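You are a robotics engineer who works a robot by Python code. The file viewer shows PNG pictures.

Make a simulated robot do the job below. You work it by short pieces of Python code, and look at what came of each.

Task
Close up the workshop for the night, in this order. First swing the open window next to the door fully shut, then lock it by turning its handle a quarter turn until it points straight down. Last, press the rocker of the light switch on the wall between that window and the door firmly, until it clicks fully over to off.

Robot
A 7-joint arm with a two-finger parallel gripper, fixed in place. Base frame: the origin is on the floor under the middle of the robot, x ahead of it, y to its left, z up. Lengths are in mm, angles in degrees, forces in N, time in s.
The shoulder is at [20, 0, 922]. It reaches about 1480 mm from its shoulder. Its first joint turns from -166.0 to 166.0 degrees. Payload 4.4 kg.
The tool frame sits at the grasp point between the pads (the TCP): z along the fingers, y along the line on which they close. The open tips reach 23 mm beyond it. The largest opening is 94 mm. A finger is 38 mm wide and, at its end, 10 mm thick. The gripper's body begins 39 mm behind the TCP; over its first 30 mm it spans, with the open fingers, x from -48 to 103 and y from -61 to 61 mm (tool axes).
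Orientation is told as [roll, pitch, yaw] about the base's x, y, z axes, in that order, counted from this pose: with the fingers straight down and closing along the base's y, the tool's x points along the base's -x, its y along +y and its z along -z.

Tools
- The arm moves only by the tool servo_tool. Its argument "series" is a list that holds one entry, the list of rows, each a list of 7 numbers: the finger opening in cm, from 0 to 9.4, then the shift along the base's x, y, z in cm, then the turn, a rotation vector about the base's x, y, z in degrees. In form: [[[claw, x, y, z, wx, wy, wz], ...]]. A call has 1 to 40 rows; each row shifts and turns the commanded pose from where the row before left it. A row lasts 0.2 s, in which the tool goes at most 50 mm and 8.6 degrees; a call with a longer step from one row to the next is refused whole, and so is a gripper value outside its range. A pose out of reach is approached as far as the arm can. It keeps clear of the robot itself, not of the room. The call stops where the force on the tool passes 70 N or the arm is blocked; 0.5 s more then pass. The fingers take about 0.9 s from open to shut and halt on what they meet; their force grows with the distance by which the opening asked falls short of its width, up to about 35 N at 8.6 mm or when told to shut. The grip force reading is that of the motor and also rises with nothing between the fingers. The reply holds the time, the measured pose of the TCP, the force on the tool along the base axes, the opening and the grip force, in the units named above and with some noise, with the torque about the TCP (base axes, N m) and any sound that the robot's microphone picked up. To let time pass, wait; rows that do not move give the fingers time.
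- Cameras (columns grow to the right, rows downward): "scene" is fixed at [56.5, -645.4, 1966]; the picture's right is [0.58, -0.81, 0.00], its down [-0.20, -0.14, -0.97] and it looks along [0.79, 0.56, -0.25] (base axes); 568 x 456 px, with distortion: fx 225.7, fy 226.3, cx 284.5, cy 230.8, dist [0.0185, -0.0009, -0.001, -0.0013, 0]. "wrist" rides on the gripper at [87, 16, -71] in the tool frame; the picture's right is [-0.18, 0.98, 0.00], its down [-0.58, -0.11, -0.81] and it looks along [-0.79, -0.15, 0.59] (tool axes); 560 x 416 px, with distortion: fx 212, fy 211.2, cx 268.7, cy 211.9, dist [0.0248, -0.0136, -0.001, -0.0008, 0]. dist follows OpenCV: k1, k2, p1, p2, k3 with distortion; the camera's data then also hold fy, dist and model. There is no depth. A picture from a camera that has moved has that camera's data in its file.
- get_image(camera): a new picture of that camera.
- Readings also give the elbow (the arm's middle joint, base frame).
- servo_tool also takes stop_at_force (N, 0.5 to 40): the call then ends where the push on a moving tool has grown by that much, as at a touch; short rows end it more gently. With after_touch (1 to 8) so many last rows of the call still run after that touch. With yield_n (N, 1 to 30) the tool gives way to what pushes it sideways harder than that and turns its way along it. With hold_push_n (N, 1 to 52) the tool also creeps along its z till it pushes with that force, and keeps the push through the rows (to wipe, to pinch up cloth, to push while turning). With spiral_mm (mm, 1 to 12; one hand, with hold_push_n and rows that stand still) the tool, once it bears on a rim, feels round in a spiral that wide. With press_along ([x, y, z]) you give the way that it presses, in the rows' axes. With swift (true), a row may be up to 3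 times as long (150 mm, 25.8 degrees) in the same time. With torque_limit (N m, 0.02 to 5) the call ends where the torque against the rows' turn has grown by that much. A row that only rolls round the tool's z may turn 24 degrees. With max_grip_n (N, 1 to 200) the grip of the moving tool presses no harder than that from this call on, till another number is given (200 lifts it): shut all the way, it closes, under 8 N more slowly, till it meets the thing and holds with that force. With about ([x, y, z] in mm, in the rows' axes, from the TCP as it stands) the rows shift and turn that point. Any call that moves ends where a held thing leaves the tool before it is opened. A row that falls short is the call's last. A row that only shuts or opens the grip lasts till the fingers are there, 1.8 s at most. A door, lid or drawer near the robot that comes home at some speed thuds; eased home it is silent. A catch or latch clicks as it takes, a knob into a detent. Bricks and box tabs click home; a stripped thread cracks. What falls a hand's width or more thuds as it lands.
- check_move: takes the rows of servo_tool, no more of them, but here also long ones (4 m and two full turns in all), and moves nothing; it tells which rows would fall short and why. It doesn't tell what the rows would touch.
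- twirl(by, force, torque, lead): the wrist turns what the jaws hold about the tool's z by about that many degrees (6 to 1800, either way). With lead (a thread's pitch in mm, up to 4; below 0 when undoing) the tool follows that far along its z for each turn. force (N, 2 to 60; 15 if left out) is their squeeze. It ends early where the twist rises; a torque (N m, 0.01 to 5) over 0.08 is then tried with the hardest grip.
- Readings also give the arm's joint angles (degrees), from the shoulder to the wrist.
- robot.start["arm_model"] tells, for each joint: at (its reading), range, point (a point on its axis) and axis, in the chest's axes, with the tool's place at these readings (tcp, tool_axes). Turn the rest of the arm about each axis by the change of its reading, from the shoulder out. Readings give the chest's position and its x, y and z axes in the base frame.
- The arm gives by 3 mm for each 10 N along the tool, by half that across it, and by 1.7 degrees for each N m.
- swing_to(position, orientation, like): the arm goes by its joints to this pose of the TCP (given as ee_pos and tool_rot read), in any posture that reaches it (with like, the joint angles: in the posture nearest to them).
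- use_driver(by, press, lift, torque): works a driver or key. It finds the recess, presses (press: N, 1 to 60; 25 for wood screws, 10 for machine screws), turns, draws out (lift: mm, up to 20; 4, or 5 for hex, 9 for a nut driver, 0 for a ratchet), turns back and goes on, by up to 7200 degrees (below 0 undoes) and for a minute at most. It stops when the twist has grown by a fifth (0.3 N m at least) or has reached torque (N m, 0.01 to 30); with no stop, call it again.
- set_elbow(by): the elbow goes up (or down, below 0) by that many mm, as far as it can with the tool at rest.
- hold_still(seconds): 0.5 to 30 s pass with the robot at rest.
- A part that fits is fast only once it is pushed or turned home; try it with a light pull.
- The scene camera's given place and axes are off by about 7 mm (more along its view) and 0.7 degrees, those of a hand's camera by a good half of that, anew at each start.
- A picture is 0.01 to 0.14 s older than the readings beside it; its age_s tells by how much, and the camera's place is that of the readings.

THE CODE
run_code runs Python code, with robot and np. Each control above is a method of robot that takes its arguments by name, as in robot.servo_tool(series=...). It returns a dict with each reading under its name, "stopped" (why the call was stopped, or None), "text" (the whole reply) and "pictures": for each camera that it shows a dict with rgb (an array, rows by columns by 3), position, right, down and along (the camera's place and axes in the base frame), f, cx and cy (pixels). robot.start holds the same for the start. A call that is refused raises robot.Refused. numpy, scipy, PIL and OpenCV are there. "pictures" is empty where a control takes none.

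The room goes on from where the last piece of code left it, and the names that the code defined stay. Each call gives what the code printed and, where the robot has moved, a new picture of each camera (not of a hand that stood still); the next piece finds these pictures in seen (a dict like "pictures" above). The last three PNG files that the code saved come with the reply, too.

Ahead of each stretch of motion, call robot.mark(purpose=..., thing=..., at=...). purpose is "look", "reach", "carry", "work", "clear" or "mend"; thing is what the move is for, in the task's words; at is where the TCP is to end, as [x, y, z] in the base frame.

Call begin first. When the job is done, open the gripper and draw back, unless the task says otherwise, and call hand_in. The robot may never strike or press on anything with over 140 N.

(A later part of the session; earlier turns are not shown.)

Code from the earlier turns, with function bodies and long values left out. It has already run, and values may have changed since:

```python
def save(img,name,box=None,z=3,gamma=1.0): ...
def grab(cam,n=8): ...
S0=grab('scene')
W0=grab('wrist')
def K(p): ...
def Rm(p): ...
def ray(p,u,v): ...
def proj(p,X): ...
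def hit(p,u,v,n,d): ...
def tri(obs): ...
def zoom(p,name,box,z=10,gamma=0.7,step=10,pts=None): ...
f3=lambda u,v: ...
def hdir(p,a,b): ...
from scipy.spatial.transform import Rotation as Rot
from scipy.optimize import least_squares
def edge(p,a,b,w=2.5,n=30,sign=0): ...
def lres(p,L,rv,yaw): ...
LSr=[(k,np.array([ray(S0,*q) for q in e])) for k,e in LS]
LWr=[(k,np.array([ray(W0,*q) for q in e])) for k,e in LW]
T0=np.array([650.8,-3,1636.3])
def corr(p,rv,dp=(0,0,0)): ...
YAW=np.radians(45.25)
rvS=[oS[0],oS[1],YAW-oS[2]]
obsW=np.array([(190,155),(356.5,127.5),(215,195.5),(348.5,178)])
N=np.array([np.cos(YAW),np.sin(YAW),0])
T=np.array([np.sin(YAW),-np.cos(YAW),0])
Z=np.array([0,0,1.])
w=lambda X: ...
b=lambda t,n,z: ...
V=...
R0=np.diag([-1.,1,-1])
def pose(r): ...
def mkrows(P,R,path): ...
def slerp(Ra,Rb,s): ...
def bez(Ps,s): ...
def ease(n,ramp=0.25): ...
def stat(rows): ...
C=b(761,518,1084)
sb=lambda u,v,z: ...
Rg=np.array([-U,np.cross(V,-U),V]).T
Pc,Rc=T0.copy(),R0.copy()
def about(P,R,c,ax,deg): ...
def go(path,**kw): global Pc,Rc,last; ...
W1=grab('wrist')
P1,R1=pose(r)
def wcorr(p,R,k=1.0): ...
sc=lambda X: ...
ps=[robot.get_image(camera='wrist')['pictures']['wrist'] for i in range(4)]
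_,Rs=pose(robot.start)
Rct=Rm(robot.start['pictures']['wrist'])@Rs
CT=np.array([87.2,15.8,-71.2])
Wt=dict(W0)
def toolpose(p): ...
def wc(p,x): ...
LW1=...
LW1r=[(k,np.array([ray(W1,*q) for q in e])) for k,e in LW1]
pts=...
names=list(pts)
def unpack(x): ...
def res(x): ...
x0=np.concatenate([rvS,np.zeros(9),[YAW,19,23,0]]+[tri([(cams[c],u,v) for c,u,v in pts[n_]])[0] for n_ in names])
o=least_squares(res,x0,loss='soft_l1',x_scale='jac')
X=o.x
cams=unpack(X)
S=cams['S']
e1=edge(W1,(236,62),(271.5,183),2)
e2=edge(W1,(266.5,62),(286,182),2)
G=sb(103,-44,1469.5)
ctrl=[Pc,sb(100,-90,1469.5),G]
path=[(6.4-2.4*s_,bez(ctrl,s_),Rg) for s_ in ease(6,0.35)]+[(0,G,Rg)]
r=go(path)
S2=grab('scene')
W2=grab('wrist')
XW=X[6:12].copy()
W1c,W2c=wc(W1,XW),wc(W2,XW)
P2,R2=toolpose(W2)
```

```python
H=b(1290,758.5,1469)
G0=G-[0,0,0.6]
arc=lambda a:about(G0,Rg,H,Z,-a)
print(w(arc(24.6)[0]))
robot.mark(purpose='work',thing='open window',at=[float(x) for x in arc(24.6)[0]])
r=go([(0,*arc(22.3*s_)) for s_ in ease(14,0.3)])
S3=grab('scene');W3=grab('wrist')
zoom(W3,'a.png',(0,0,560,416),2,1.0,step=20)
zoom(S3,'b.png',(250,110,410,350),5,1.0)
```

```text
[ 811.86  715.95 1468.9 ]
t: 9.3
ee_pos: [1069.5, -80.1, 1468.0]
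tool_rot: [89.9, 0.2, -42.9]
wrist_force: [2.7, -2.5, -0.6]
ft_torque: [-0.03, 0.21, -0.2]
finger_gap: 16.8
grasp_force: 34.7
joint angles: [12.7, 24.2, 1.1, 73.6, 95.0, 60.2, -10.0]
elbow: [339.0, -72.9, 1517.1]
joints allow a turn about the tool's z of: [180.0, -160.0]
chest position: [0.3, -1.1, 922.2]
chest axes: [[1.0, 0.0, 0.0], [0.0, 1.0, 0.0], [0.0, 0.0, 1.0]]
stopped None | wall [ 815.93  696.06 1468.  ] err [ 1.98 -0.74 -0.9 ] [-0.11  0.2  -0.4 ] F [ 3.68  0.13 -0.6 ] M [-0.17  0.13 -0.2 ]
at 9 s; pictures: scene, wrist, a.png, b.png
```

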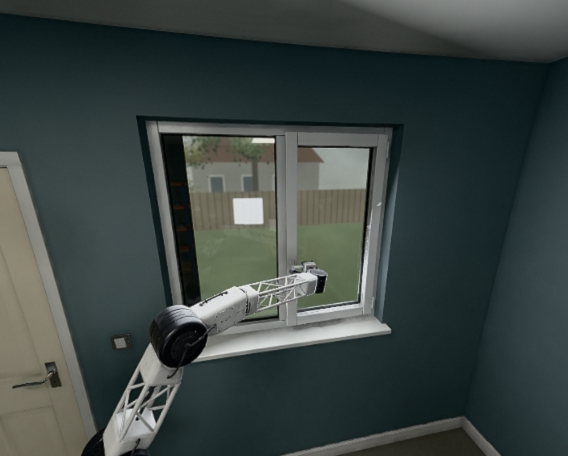

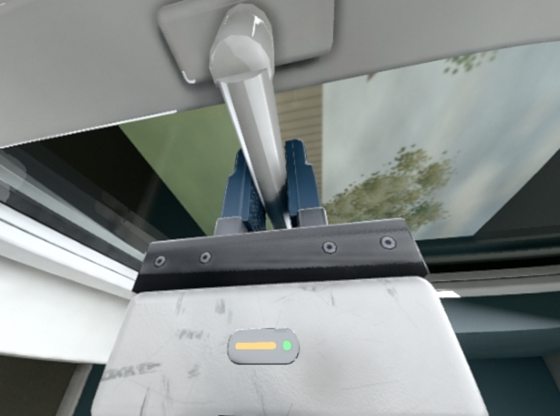

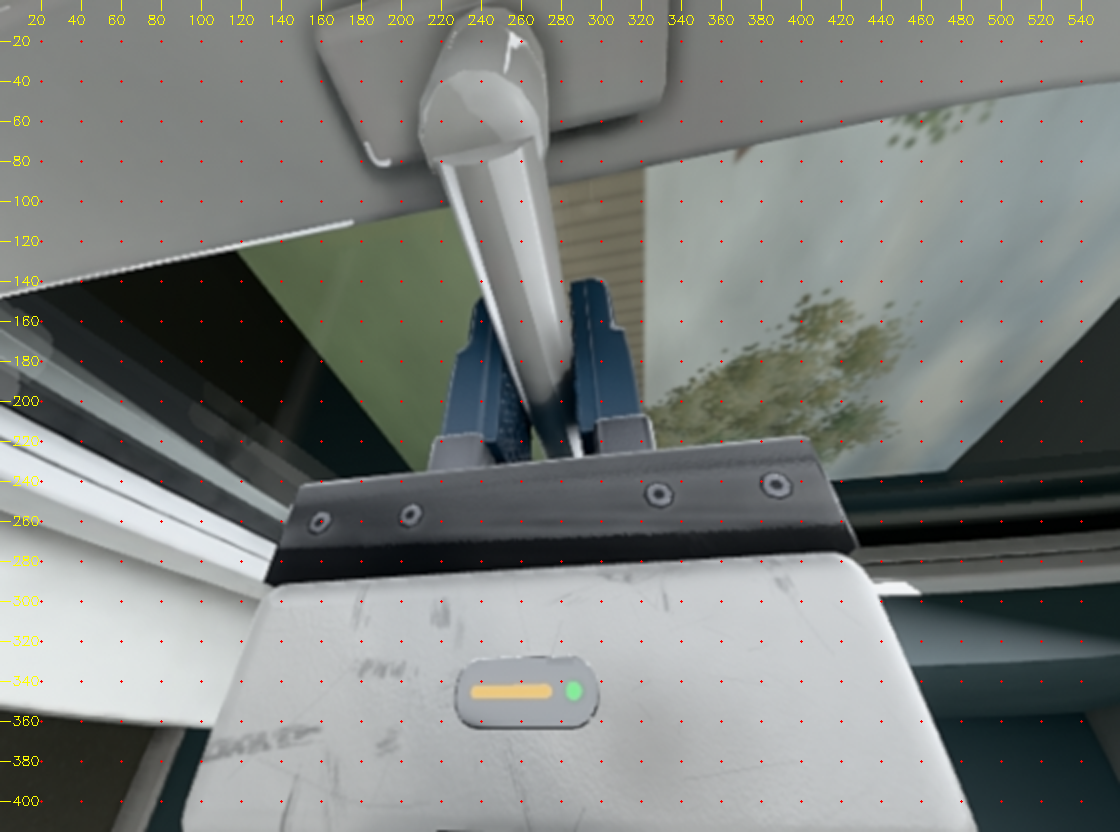

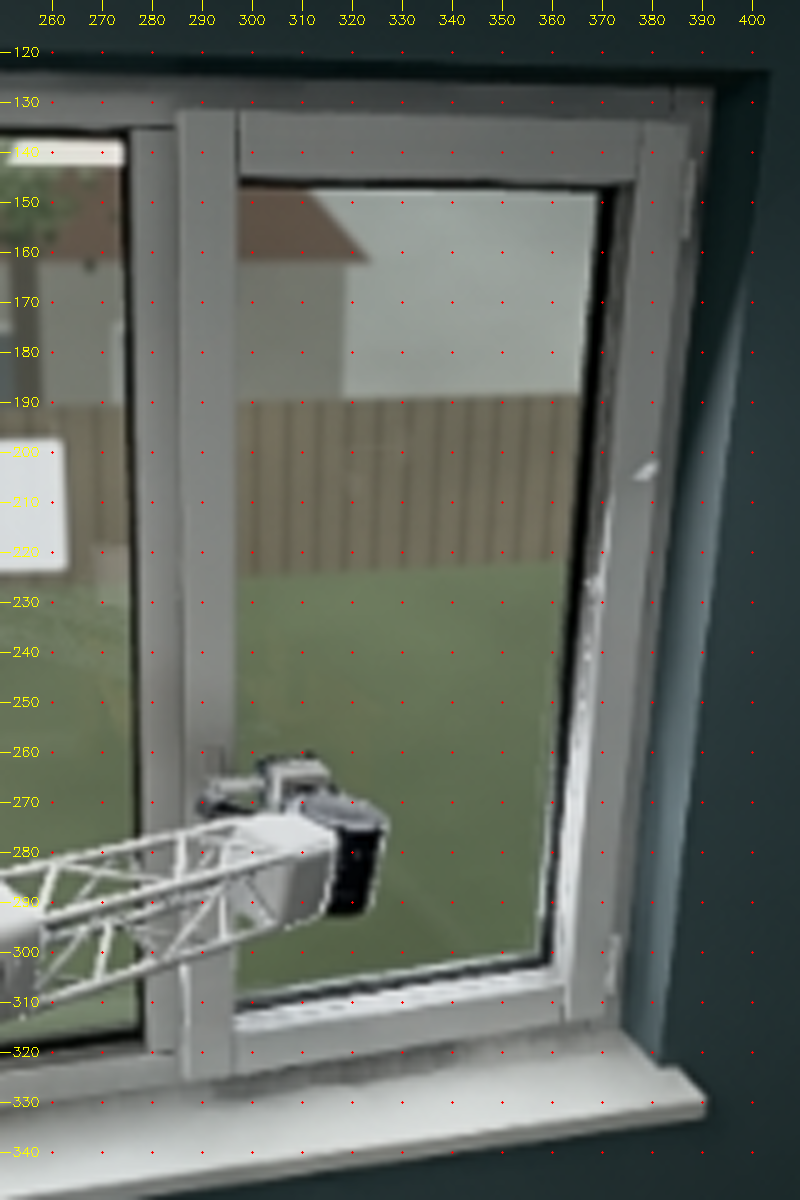

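```python
angs=np.arange(22.65,26.3,0.35)
path=[(0,arc(a)[0]+T*min(2,0.5*(i+1)),arc(min(a+0.2,24.9))[1]) for i,a in enumerate(angs)]
r=go(path,stop_at_force=20)
S4=grab('scene');W4=grab('wrist')
zoom(W4,'a.png',(0,0,560,416),2,1.0,step=20)
zoom(S4,'b.png',(250,110,410,350),5,1.0)
```

```text
t: 12.0
ee_pos: [1083.4, -60.6, 1467.6]
tool_rot: [89.8, 0.1, -45.2]
wrist_force: [-4.9, 2.7, 0.1]
ft_torque: [0.02, 0.0, -0.54]
finger_gap: 16.8
grasp_force: 35.0
joint angles: [11.2, 24.6, 1.2, 72.9, 95.6, 56.5, -10.1]
elbow: [345.8, -63.9, 1514.4]
joints allow a turn about the tool's z of: [180.0, -160.0]
chest position: [0.3, -1.1, 922.2]
chest axes: [[1.0, 0.0, 0.0], [0.0, 1.0, 0.0], [0.0, 0.0, 1.0]]
stopped in row 11: the force on the tool changed by as much as was asked; the commanded pose now lies on the row's line, as far along as the tool got
stopped stopped in row 11: the force on the tool changed by as much as was asked; the commanded pose now lies on the row's line, as far along as the tool got | wall [ 812.08  719.69 1467.6 ] err [-0.81 -9.21 -1.3 ] [-0.2  0.1 -0.1] F [-5.38 -1.53  0.1 ] M [ 0.01  0.01 -0.54]
at 12 s; pictures: scene, wrist, a.png, b.png
```

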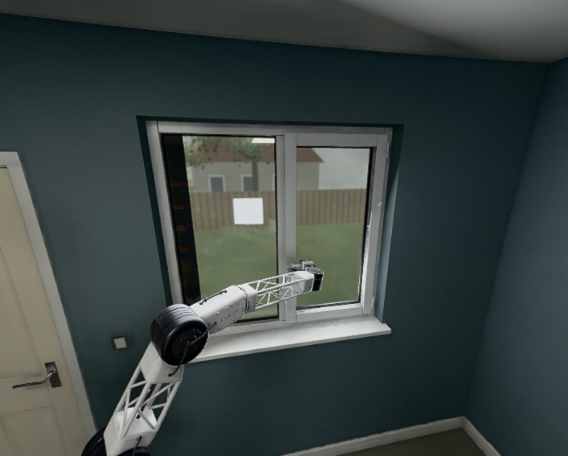

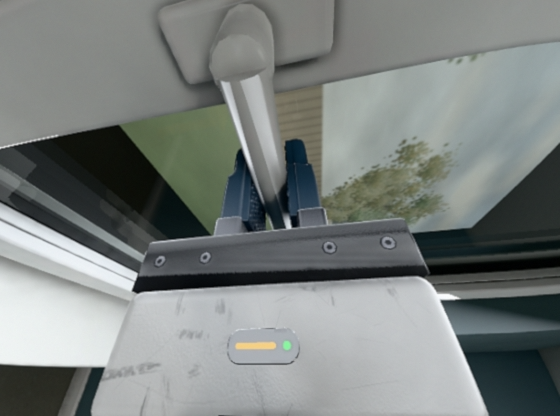

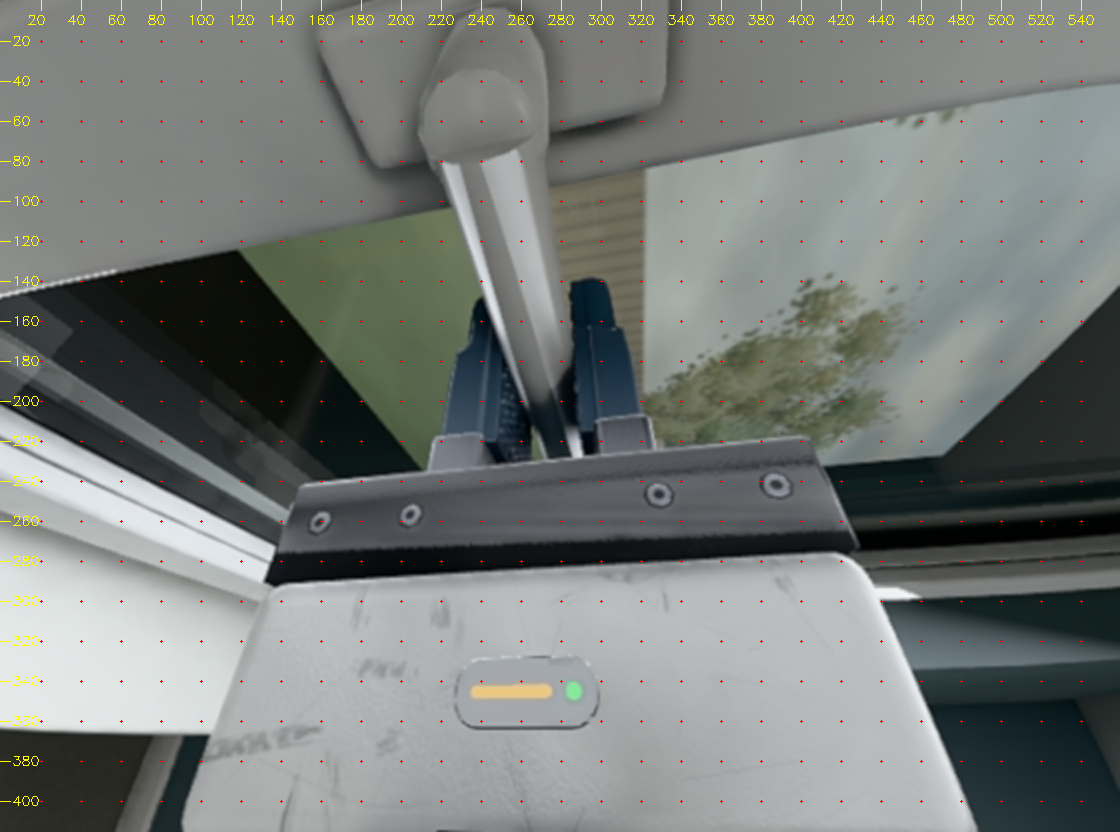

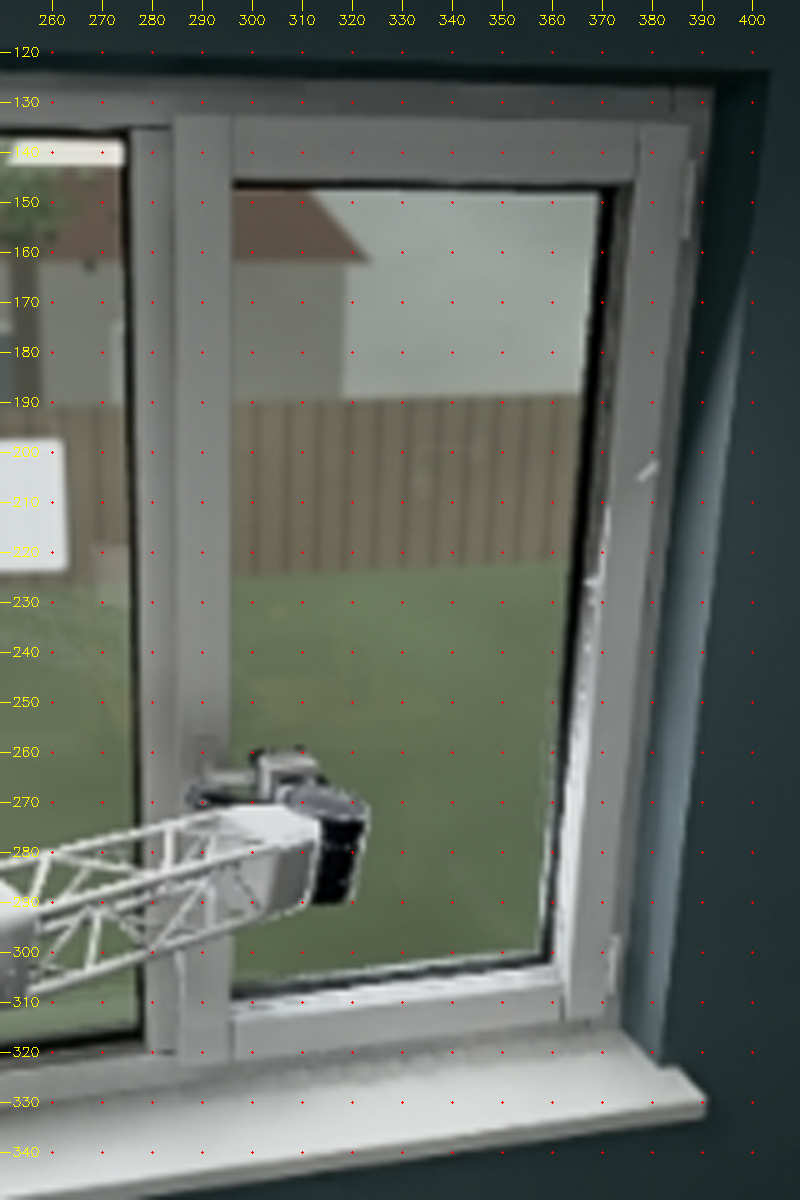

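```python
Rsh=arc(24.7)[1]; Nn=Rsh[:,2]
Pc=b(812.8,720.2,1468.5)
Psh=b(812.0,723.5,1468.5)
Sp=Psh+Rsh[:,0]*66.0
turn=lambda a:about(Psh,Rsh,Sp,Nn,a)
print(w(Sp),w(turn(90)[0]),np.degrees(np.arctan2(Nn[1],Nn[0])))
path=[(0,Psh,Rsh)]+[(0,*turn(88*s_)) for s_ in ease(24,0.15)]
print(robot.check_move(series=[mkrows(Pc,Rc,path)])['text'])
robot.mark(purpose='work',thing='window handle',at=[float(x) for x in turn(90)[0]])
r=go(path,stop_at_force=40)
S5=grab('scene');W5=grab('wrist')
zoom(W5,'a.png',(0,0,560,416),2,1.0,step=20)
zoom(S5,'b.png',(260,230,350,310),12,1.0)
```

```text
[ 746.    723.67 1468.5 ] [ 746.    723.67 1402.5 ] 45.10000000000001
every row is in reach
t: 17.5
ee_pos: [1040.1, -18.5, 1402.9]
tool_rot: [89.8, 86.0, -45.2]
wrist_force: [0.1, -12.5, -0.4]
ft_torque: [-0.96, -0.79, -0.16]
finger_gap: 16.9
grasp_force: 35.1
joint angles: [9.1, 20.5, 2.4, 83.5, 101.5, 55.8, 66.1]
elbow: [309.5, -46.9, 1531.8]
joints allow a turn about the tool's z of: [100.0, -240.0]
chest position: [0.3, -1.2, 922.2]
chest axes: [[1.0, 0.0, 0.0], [0.0, 1.0, 0.0001], [0.0, -0.0001, 1.0]]
stopped None | wall [ 751.69  719.11 1402.9 ] err [ 3.38 -4.56  0.36] [-0.02 -2.   -0.1 ] F [ 8.87 -8.81 -0.4 ] M [-0.13 -1.24 -0.16]
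at 17 s; pictures: scene, wrist, a.png, b.png
```

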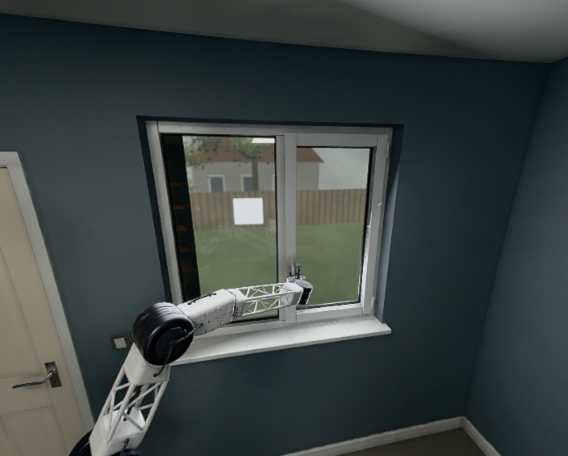

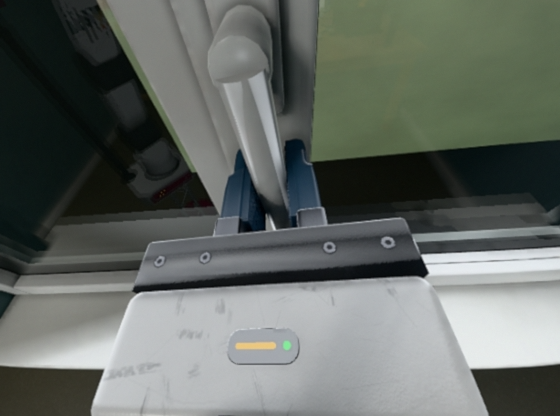

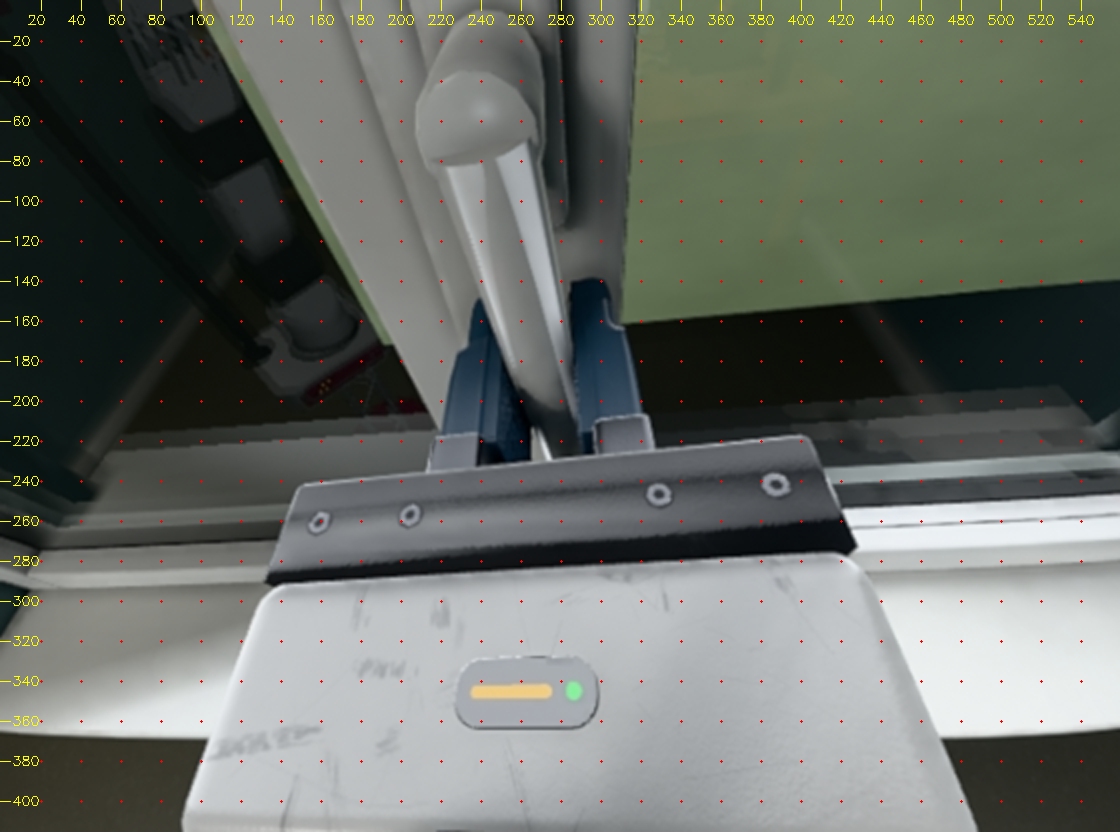

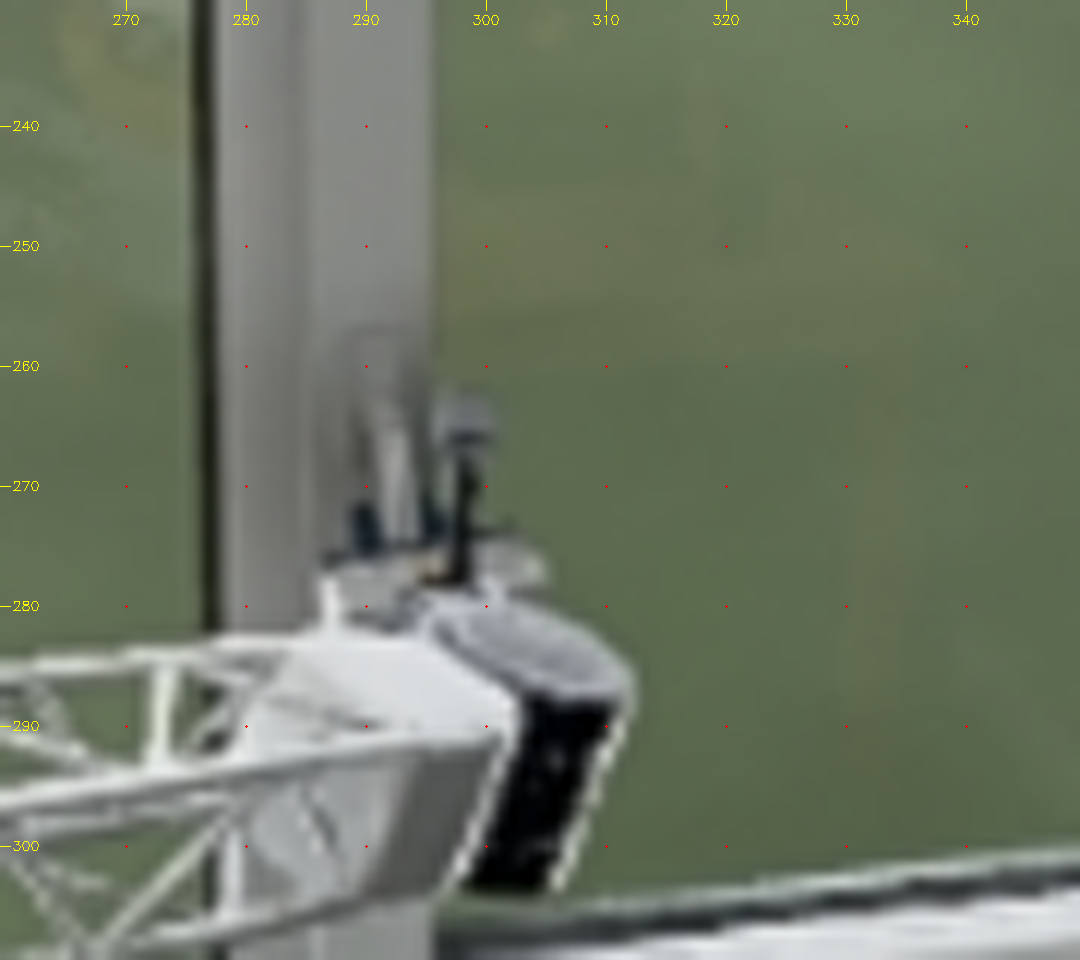

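```python
r=go([(0,*turn(a)) for a in (89.5,91,92.5,93.6)],stop_at_force=25)
S6=grab('scene');W6=grab('wrist')
zoom(W6,'a.png',(160,0,380,240),5,0.9,step=10)
```

```text
t: 18.6
ee_pos: [1037.0, -15.5, 1403.1]
tool_rot: [-91.1, 88.9, 133.6]
wrist_force: [9.3, -15.9, 0.2]
ft_torque: [-0.79, -1.2, 0.08]
finger_gap: 17.0
grasp_force: 35.0
joint angles: [8.9, 20.1, 2.4, 84.1, 101.8, 55.5, 70.8]
elbow: [306.5, -47.8, 1532.9]
joints allow a turn about the tool's z of: [90.0, -250.0]
chest position: [0.4, -1.2, 922.2]
chest axes: [[1.0, 0.0, -0.0001], [0.0, 1.0, 0.0002], [0.0001, -0.0002, 1.0]]
heard: thud
stopped None | wall [ 747.37  719.06 1403.1 ] err [ 5.52 -4.63  0.47] [ 0.01 -2.5  -0.4 ] F [17.8  -4.74  0.2 ] M [ 0.28 -1.41  0.08]
at 19 s; pictures: scene, wrist, a.png
```

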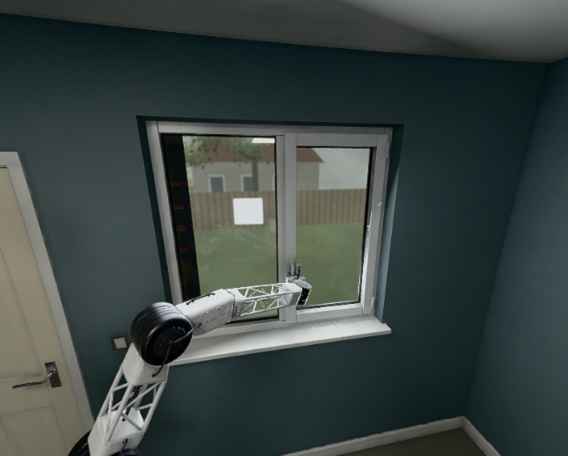

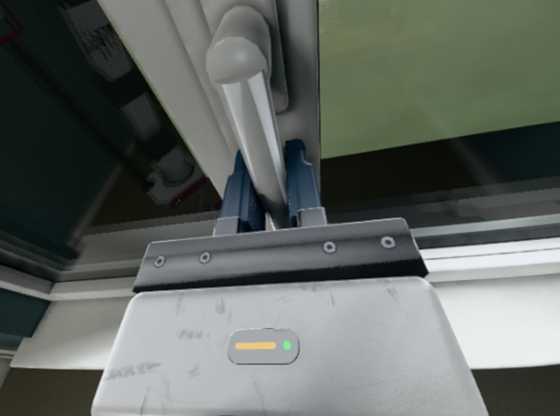

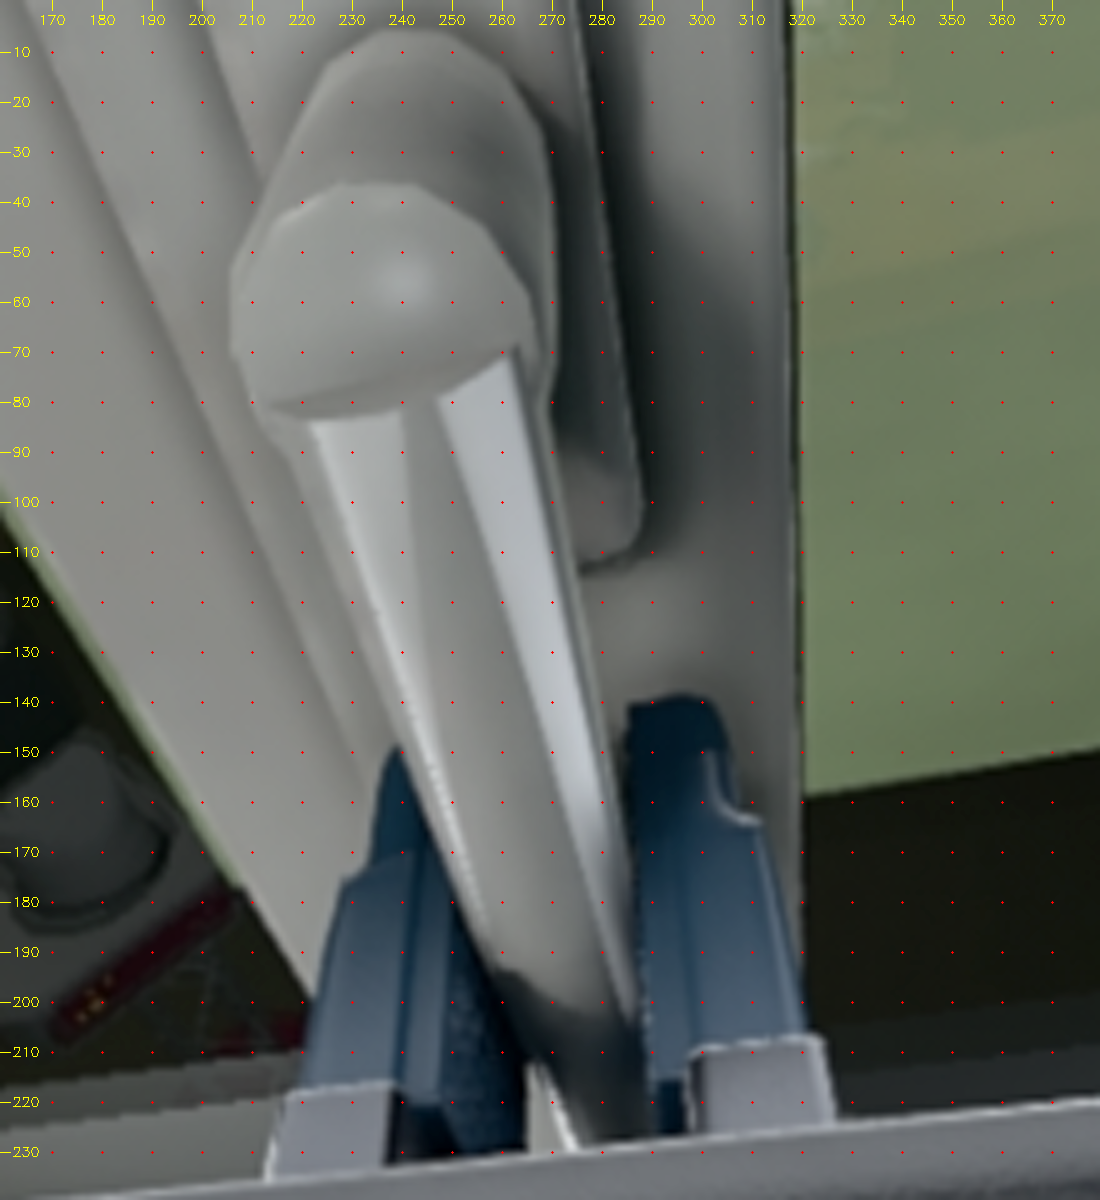

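```python
am=robot.start['arm_model']
def fk(q,links=False):
    R=np.eye(3);p=np.zeros(3);L=[]
    for i in range(7):
        a=np.array(am['axis'][i]);c=np.array(am['point'][i]); L.append(R@c+p+[0,0,922])
        Q=Rot.from_rotvec(a/np.linalg.norm(a)*np.radians(q[i]-am['at'][i])).as_matrix()
        p=p+R@(c-Q@c);R=R@Q
    P=R@np.array(am['tcp'])+p+[0,0,922]; Rt=R@np.array(am['tool_axes']).T
    return (P,Rt,L) if links else (P,Rt)
q6=np.array(r['joint angles']); print(fk(q6)[0],r['ee_pos'])
def ik(P,R,q0):
    f=lambda q:np.concatenate([fk(q)[0]-P,Rot.from_matrix(fk(q)[1]@R.T).as_rotvec(degrees=True)*5,[(q[2]-q0[2])*0.5]])
    return least_squares(f,q0).x
# wall plane
W6c=wc(W6,XW)
print('sash face',w(hit(S,285.8,322.6,Z,1072)))
nf=781
zs=w(hit(S,177.5,341,N,nf))[2];print(zs,[w(hit(S,*q,Z,zs)) for q in [(172.7,352),(167.5,352.6),(163.7,362),(381.5,323),(391,329.5)]])
print('sill edge wrist',[w(hit(W6c,*q,Z,zs)) for q in [(12,366),(100,369),(480,367)]])
nw=700
print('switch',[w(hit(S,*q,N,nw-13)) for q in [(113.3,338.7),(123.6,337.5),(126,346.5),(116,348.3)]])
print('plate',[w(hit(S,*q,N,nw-8)) for q in [(110,336),(128,334.3),(131,348),(113,350)]])
SW=b(-146,687,1155)
def Rsw(yaw,pitch,roll):
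    return Rot.from_rotvec(Z*np.radians(yaw)).as_matrix()@Rot.from_rotvec(-T*np.radians(pitch)).as_matrix()@Rot.from_rotvec(Nn*np.radians(roll)).as_matrix()@Rsh
for yaw,pitch,roll in [(0,0,0),(0,0,180),(20,0,0),(25,0,0),(25,15,0),(20,20,0),(25,20,90),(20,20,90)]:
    R=Rsw(yaw,pitch,roll)
    for d in (0,90):
        P=SW-23*R[:,2]-d*N
        print(yaw,pitch,roll,d,ik(P,R,np.array([-55,10,5,120,160,45,roll-60.])),ik(P,R,np.array([-55,10,5,120,0,-45,roll+90.])))
```

```text
[1037.21  -14.75 1401.48] [1037.0, -15.5, 1403.1]
sash face [ 717.67  765.75 1072.  ]
1032.5887237319403 [array([  81.91,  697.85, 1032.59]), array([  55.63,  699.03, 1032.59]), array([  56.39,  635.59, 1032.59]), array([1326.83,  697.85, 1032.59]), array([1347.27,  631.44, 1032.59])]
sill edge wrist [array([  76.8 ,  640.98, 1032.59]), array([ 317.39,  639.32, 1032.59]), array([ 997.18,  638.06, 1032.59])]
switch [array([-173.49,  687.  , 1169.23]), array([-128.  ,  687.  , 1168.39]), array([-125.63,  687.  , 1114.53]), array([-170.95,  687.  , 1112.1 ])]
plate [array([-188.03,  692.  , 1183.39]), array([-108.66,  692.  , 1179.91]), array([-107.53,  692.  , 1097.8 ]), array([-188.58,  692.  , 1100.8 ])]
0 0 0 0 [ -64.01   -2.05    5.    136.18  204.37   51.76 -105.66] [-64.03  -2.06   5.   136.18  24.4  -51.74  74.31]
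0 0 0 90 [ -68.01   -9.07    5.    143.4   209.12   53.12 -108.49] [-68.03  -9.08   5.   143.4   29.15 -53.1   71.48]
0 0 180 0 [-64.01  -2.05   5.   136.18 204.37  51.76  74.34] [-64.03  -2.06   5.   136.18  24.4  -51.74 254.31]
0 0 180 90 [-68.01  -9.07   5.   143.4  209.12  53.12  71.51] [-68.03  -9.08   5.   143.4   29.15 -53.1  251.48]
20 0 0 0 [-56.02  -2.52   5.   136.71 168.07  49.81 -82.24] [-56.04  -2.54   5.   136.71 -11.91 -49.79  97.75]
20 0 0 90 [-58.4   -9.95   5.   144.21 171.18  49.61 -84.26] [-58.42  -9.96   5.   144.22  -8.79 -49.59  95.72]
25 0 0 0 [-54.05  -2.22   5.   136.37 159.17  51.06 -76.55] [-54.07  -2.24   5.   136.38 -20.81 -51.04 103.43]
25 0 0 90 [-55.98  -9.66   5.   143.95 161.64  50.77 -78.15] [-56.    -9.68   5.   143.96 -18.34 -50.75 101.84]
25 15 0 0 [-54.27  -5.43   5.   133.47 149.37  31.15 -67.36] [-54.28  -5.44   5.   133.47 -30.6  -31.13 112.62]
25 15 0 90 [-56.21 -13.26   5.   140.79 152.38  30.01 -69.33] [-56.23 -13.27   5.   140.79 -27.58 -29.99 110.64]
20 20 0 0 [-56.24  -6.38   5.   132.51 157.72  22.44 -72.36] [-56.26  -6.39   5.   132.51 -22.24 -22.42 107.6 ]
20 20 0 90 [-58.59 -14.24   5.   139.7  162.89  21.21 -76.28] [-58.61 -14.25   5.   139.7  -17.05 -21.19 103.68]
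25 20 90 0 [-54.43  -6.08   5.   132.21 143.06  24.98  28.74] [-54.45  -6.09   5.   132.21 -36.9  -24.96 208.71]
25 20 90 90 [-56.39 -13.97   5.   139.47 146.22  23.62  26.68] [-56.41 -13.97   5.   139.47 -33.73 -23.6  206.64]
20 20 90 0 [-56.24  -6.38   5.   132.51 157.72  22.44  17.64] [-56.26  -6.39   5.   132.51 -22.24 -22.42 197.6 ]
20 20 90 90 [-58.59 -14.24   5.   139.7  162.89  21.21  13.72] [-58.61 -14.25   5.   139.7  -17.05 -21.19 193.68]
at 19 s; pictures: none, as the robot has not moved
```

```python
Rd=turn(90.3)[1]; Pd=b(747,719.3,1403)
Pout=b(740,635,1400)
robot.mark(purpose='clear',thing='window handle',at=[float(x) for x in Pout])
path=[(5.0,Pd,Rd),(5.0,Pd,Rd),(5.0,Pd,Rd),(5.0,Pd,Rd)]+[(5.0,bez([Pd,b(747,660,1403),Pout],s_),Rd) for s_ in ease(5,0.35)]
r=go(path)
S7=grab('scene');W7=grab('wrist')
W7c=wc(W7,XW)
zoom(W7c,'a.png',(160,0,380,240),5,0.9,step=10,pts=[b(747,719,z) for z in range(1350,1470,20)])
zoom(S7,'b.png',(250,110,410,350),5,1.0)
```

```text
t: 20.9
ee_pos: [974.5, -70.1, 1397.7]
tool_rot: [-98.9, 89.6, 126.3]
wrist_force: [0.2, 0.3, 0.8]
ft_torque: [-0.02, -0.01, -0.02]
finger_gap: 50.0
grasp_force: 0.0
joint angles: [13.3, 15.3, 3.9, 89.5, 101.1, 60.5, 68.8]
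elbow: [258.4, -56.4, 1550.7]
joints allow a turn about the tool's z of: [100.0, -240.0]
chest position: [0.3, -1.1, 922.2]
chest axes: [[1.0, -0.0001, 0.0], [0.0001, 1.0, 0.0], [0.0, 0.0, 1.0]]
stopped None | wall [ 741.43  636.28 1397.7 ] err [ 1.43  1.28 -2.3 ] [0.06 0.1  0.1 ] F [-0.07  0.35  0.8 ] M [-0.01 -0.02 -0.02]
at 21 s; pictures: scene, wrist, a.png, b.png
```

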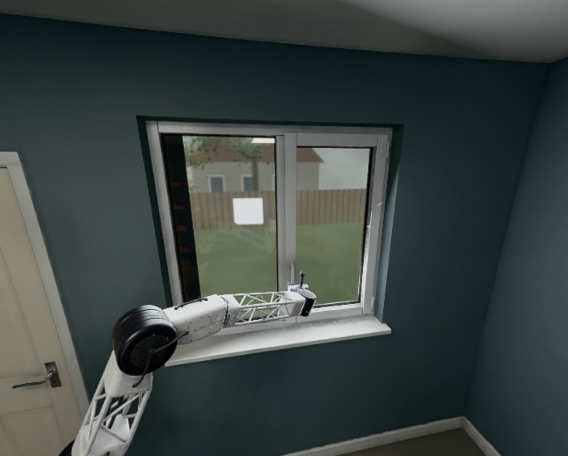

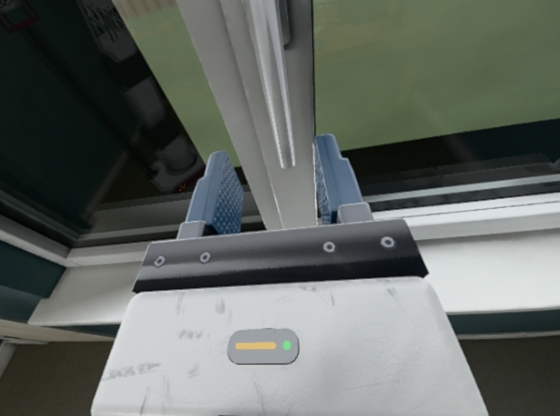

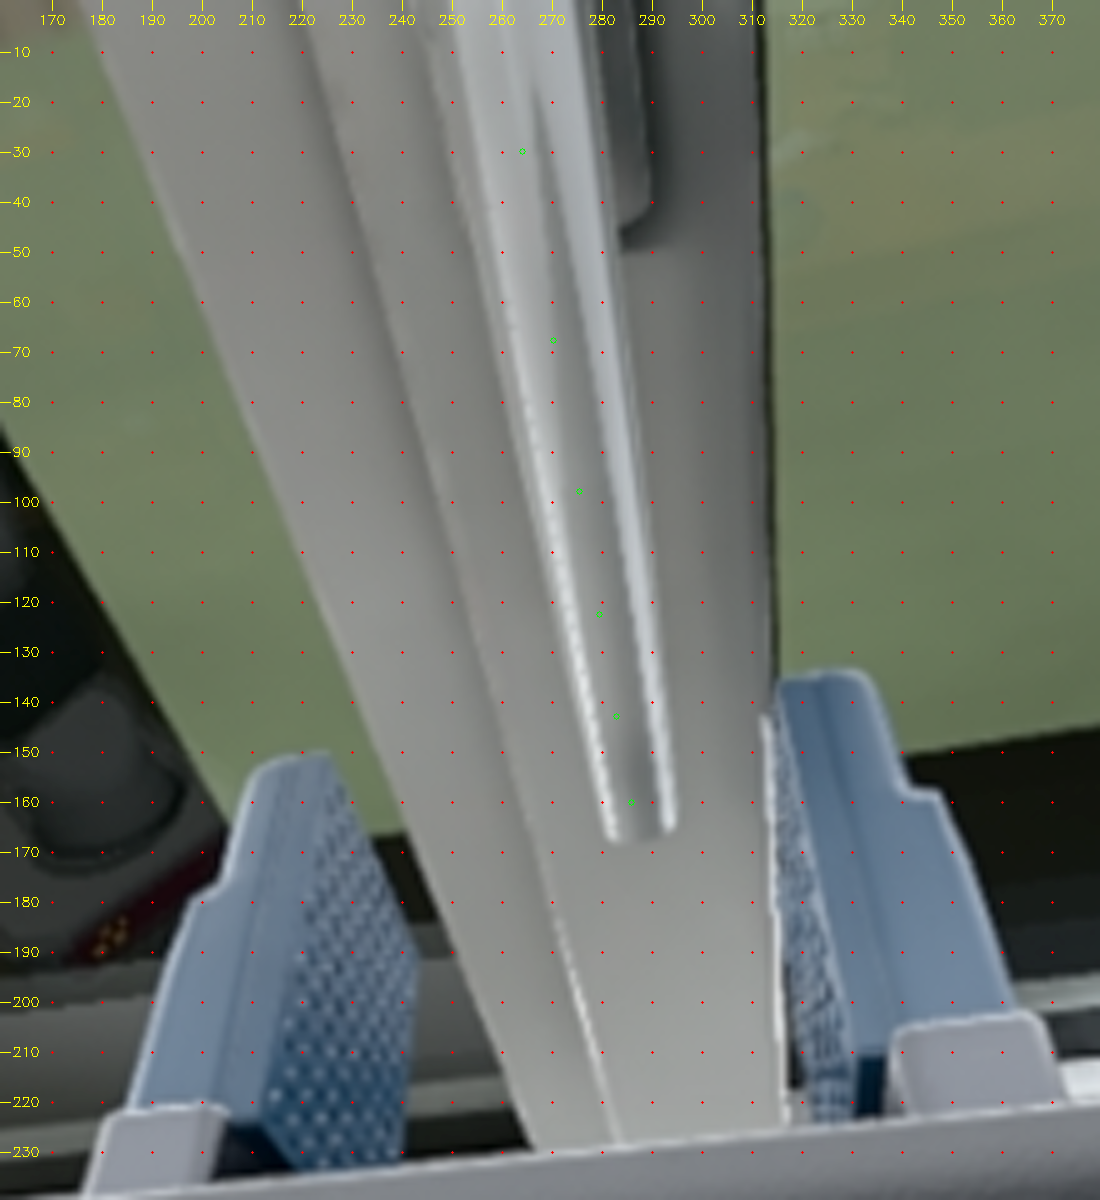

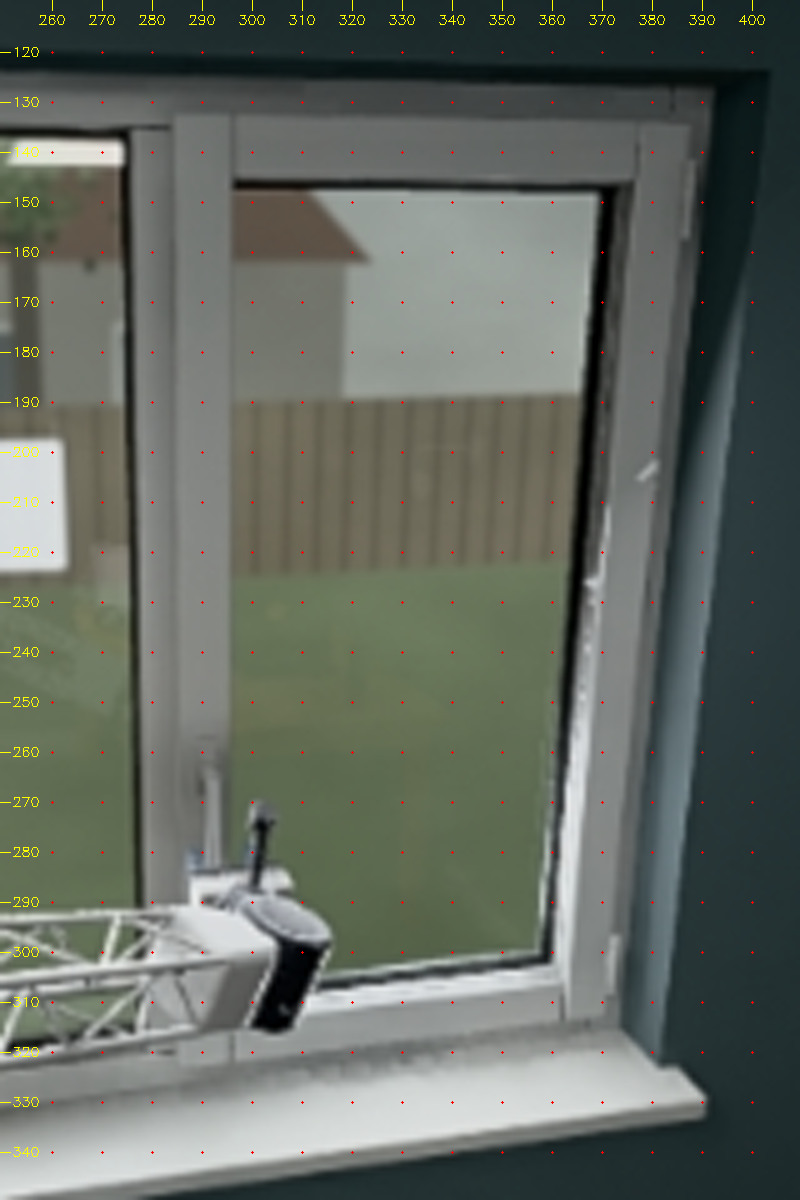

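```python
q7=np.array(r['joint angles'])
Rp=Rsh.copy(); Ppre=b(-149,598,1156)
qa=ik(Pc,Rc,q7); qb=ik(Ppre,Rp,np.array([-68,-9,5,143,29,-53,71.]))
print(qa,qb)
Wa=Pc-177*Rc[:,2]; Wb=Ppre-177*Rp[:,2]
def ikw(Wp,q0):
    f=lambda q:np.concatenate([fk(list(q)+[0,0,0],True)[2][5]-Wp,[(q[2]-q0[2])]])
    return least_squares(f,q0[:4]).x
def mkpath(n):
    path=[];q=qa.copy();Q=[]
    for s_ in ease(n,0.2):
        Wp=bez([Wa,b(520,420,1370),b(60,430,1215),Wb],s_)
        qw=qa+(qb-qa)*s_
        q=np.concatenate([ikw(Wp,np.array([q[0],q[1],qw[2],q[3]])),qw[4:]]); P,R=fk(q); Q.append(q)
        path.append((0. if s_>0.2 else 5.0,P,Rot.from_matrix(R).as_matrix()))
    path[-1]=(0.,Ppre,Rp)
    return path,Q
path,Q=mkpath(26)
for (g,P,R),q in zip(path,Q): print(w(P),w(R[:,2]),q.round())
rows=mkrows(Pc,Rc,path);print(stat(rows))
print(robot.check_move(series=[mkrows(Pc,Rc,path+[(0,Ppre+70*N,Rp)])]))
```

```text
[ 13.28  15.01   3.9   89.66 101.09  60.21  68.77] [-67.17  -7.14   5.   141.4   28.15 -52.78  72.07]
[ 736.72  634.21 1396.88] [ 0.01  1.   -0.01] [ 13.  15.   4.  90. 101.  59.  69.]
[ 727.16  631.75 1387.9 ] [ 0.03  1.   -0.05] [13. 14.  4. 92. 99. 57. 69.]
[ 710.92  627.41 1373.43] [ 0.06  0.99 -0.11] [12. 12.  4. 94. 97. 54. 69.]
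[ 688.13  621.12 1354.53] [ 0.1   0.98 -0.19] [11. 10.  4. 98. 94. 49. 69.]
[ 659.91  613.19 1332.98] [ 0.15  0.95 -0.27] [ 10.   8.   4. 101.  91.  44.  69.]
[ 628.47  604.37 1310.98] [ 0.19  0.92 -0.34] [  8.   5.   4. 105.  88.  39.  69.]
[ 594.79  595.15 1289.43] [ 0.22  0.88 -0.41] [  7.   3.   4. 109.  84.  34.  70.]
[ 559.22  585.9  1268.69] [ 0.26  0.85 -0.47] [  5.   0.   4. 113.  81.  29.  70.]
[ 522.09  577.03 1249.08] [ 0.29  0.81 -0.51] [  2.  -2.   4. 116.  78.  24.  70.]
[ 483.68  568.98 1230.87] [ 0.32  0.77 -0.55] [ -1.  -4.   4. 120.  74.  19.  70.]
[ 444.22  562.2  1214.26] [ 0.35  0.74 -0.57] [ -4.  -7.   4. 124.  71.  14.  70.]
[ 403.83  557.11 1199.38] [ 0.38  0.72 -0.58] [ -7.  -9.   4. 127.  68.   9.  70.]
[ 362.54  554.06 1186.33] [ 0.4   0.71 -0.58] [-12. -10.   4. 130.  65.   4.  70.]
[ 320.26  553.28 1175.13] [ 0.42  0.71 -0.57] [-16. -12.   4. 132.  61.  -1.  71.]
[ 276.88  554.82 1165.74] [ 0.43  0.72 -0.54] [-21. -13.   5. 135.  58.  -6.  71.]
[ 232.25  558.53 1158.1 ] [ 0.43  0.75 -0.51] [-26. -14.   5. 137.  55. -12.  71.]
[ 186.3   564.02 1152.13] [ 0.42  0.78 -0.47] [-32. -14.   5. 139.  52. -17.  71.]
[ 139.1   570.69 1147.77] [ 0.39  0.82 -0.42] [-38. -14.   5. 140.  48. -22.  71.]
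[  90.92  577.85 1144.96] [ 0.35  0.86 -0.36] [-43. -14.   5. 141.  45. -27.  71.]
[  42.24  584.75 1143.7 ] [ 0.3   0.91 -0.3 ] [-49. -13.   5. 142.  42. -32.  71.]
[  -6.33  590.73 1144.03] [ 0.23  0.94 -0.24] [-54. -12.   5. 142.  38. -37.  72.]
[ -53.01  595.14 1145.94] [ 0.17  0.97 -0.17] [-59. -10.   5. 142.  35. -42.  72.]
[ -93.32  597.53 1149.  ] [ 0.1   0.99 -0.1 ] [-62.  -9.   5. 142.  32. -46.  72.]
[-123.85  598.25 1152.33] [ 0.05  1.   -0.05] [-65.  -8.   5. 142.  30. -50.  72.]
[-142.68  598.13 1154.88] [ 0.01  1.   -0.01] [-67.  -7.   5. 141.  29. -52.  72.]
[-149.  598. 1156.] [0. 1. 0.] [-67.  -7.   5. 141.  28. -53.  72.]
(26, np.float64(49.18877535484212), np.float64(7.25648834288773))
{'stopped': None, 'text': 'every row is in reach', 'every row is in reach': '', 'pictures': {}}
at 21 s; pictures: scene, wrist
```

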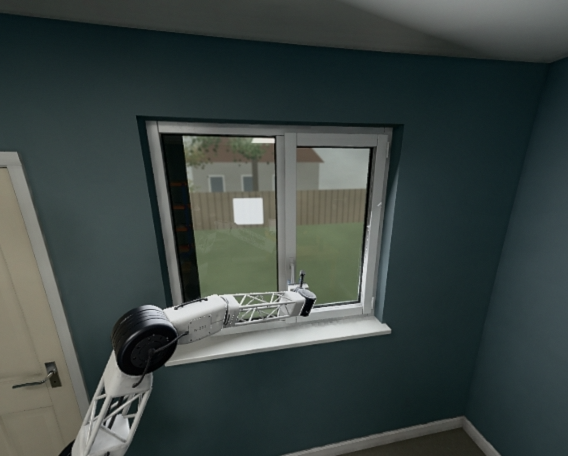

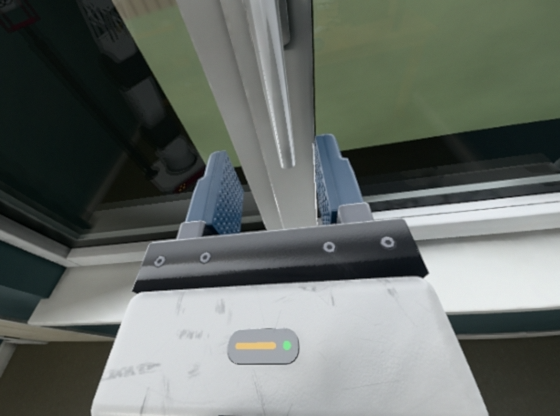

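```python
robot.mark(purpose='reach',thing='light switch rocker',at=[float(x) for x in Ppre])
r=go(path)
S8=grab('scene');W8=grab('wrist')
W8c=wc(W8,XW)
zoom(W8c,'a.png',(0,0,560,416),3,0.8,step=20)
zoom(S8,'b.png',(70,290,190,400),9,0.8)
```

```text
t: 26.5
ee_pos: [313.1, 527.6, 1157.8]
tool_rot: [89.9, -0.1, -45.2]
wrist_force: [0.1, 0.8, 0.4]
ft_torque: [-0.01, 0.01, -0.01]
finger_gap: 0.0
grasp_force: 27.1
joint angles: [-67.3, -23.4, 30.9, 127.2, 30.4, -48.9, 68.8]
elbow: [6.1, -41.3, 1559.2]
joints allow a turn about the tool's z of: [130.0, -240.0]
chest position: [0.3, -1.1, 922.2]
chest axes: [[1.0, 0.0, 0.0], [0.0, 1.0, 0.0], [0.0, 0.0, 1.0]]
stopped None | wall [-149.08  595.12 1157.8 ] err [-0.08 -2.88  1.8 ] [-0.1 -0.1 -0.3] F [-0.49  0.64  0.4 ] M [-0.01  0.   -0.01]
at 27 s; pictures: scene, wrist, a.png, b.png
```

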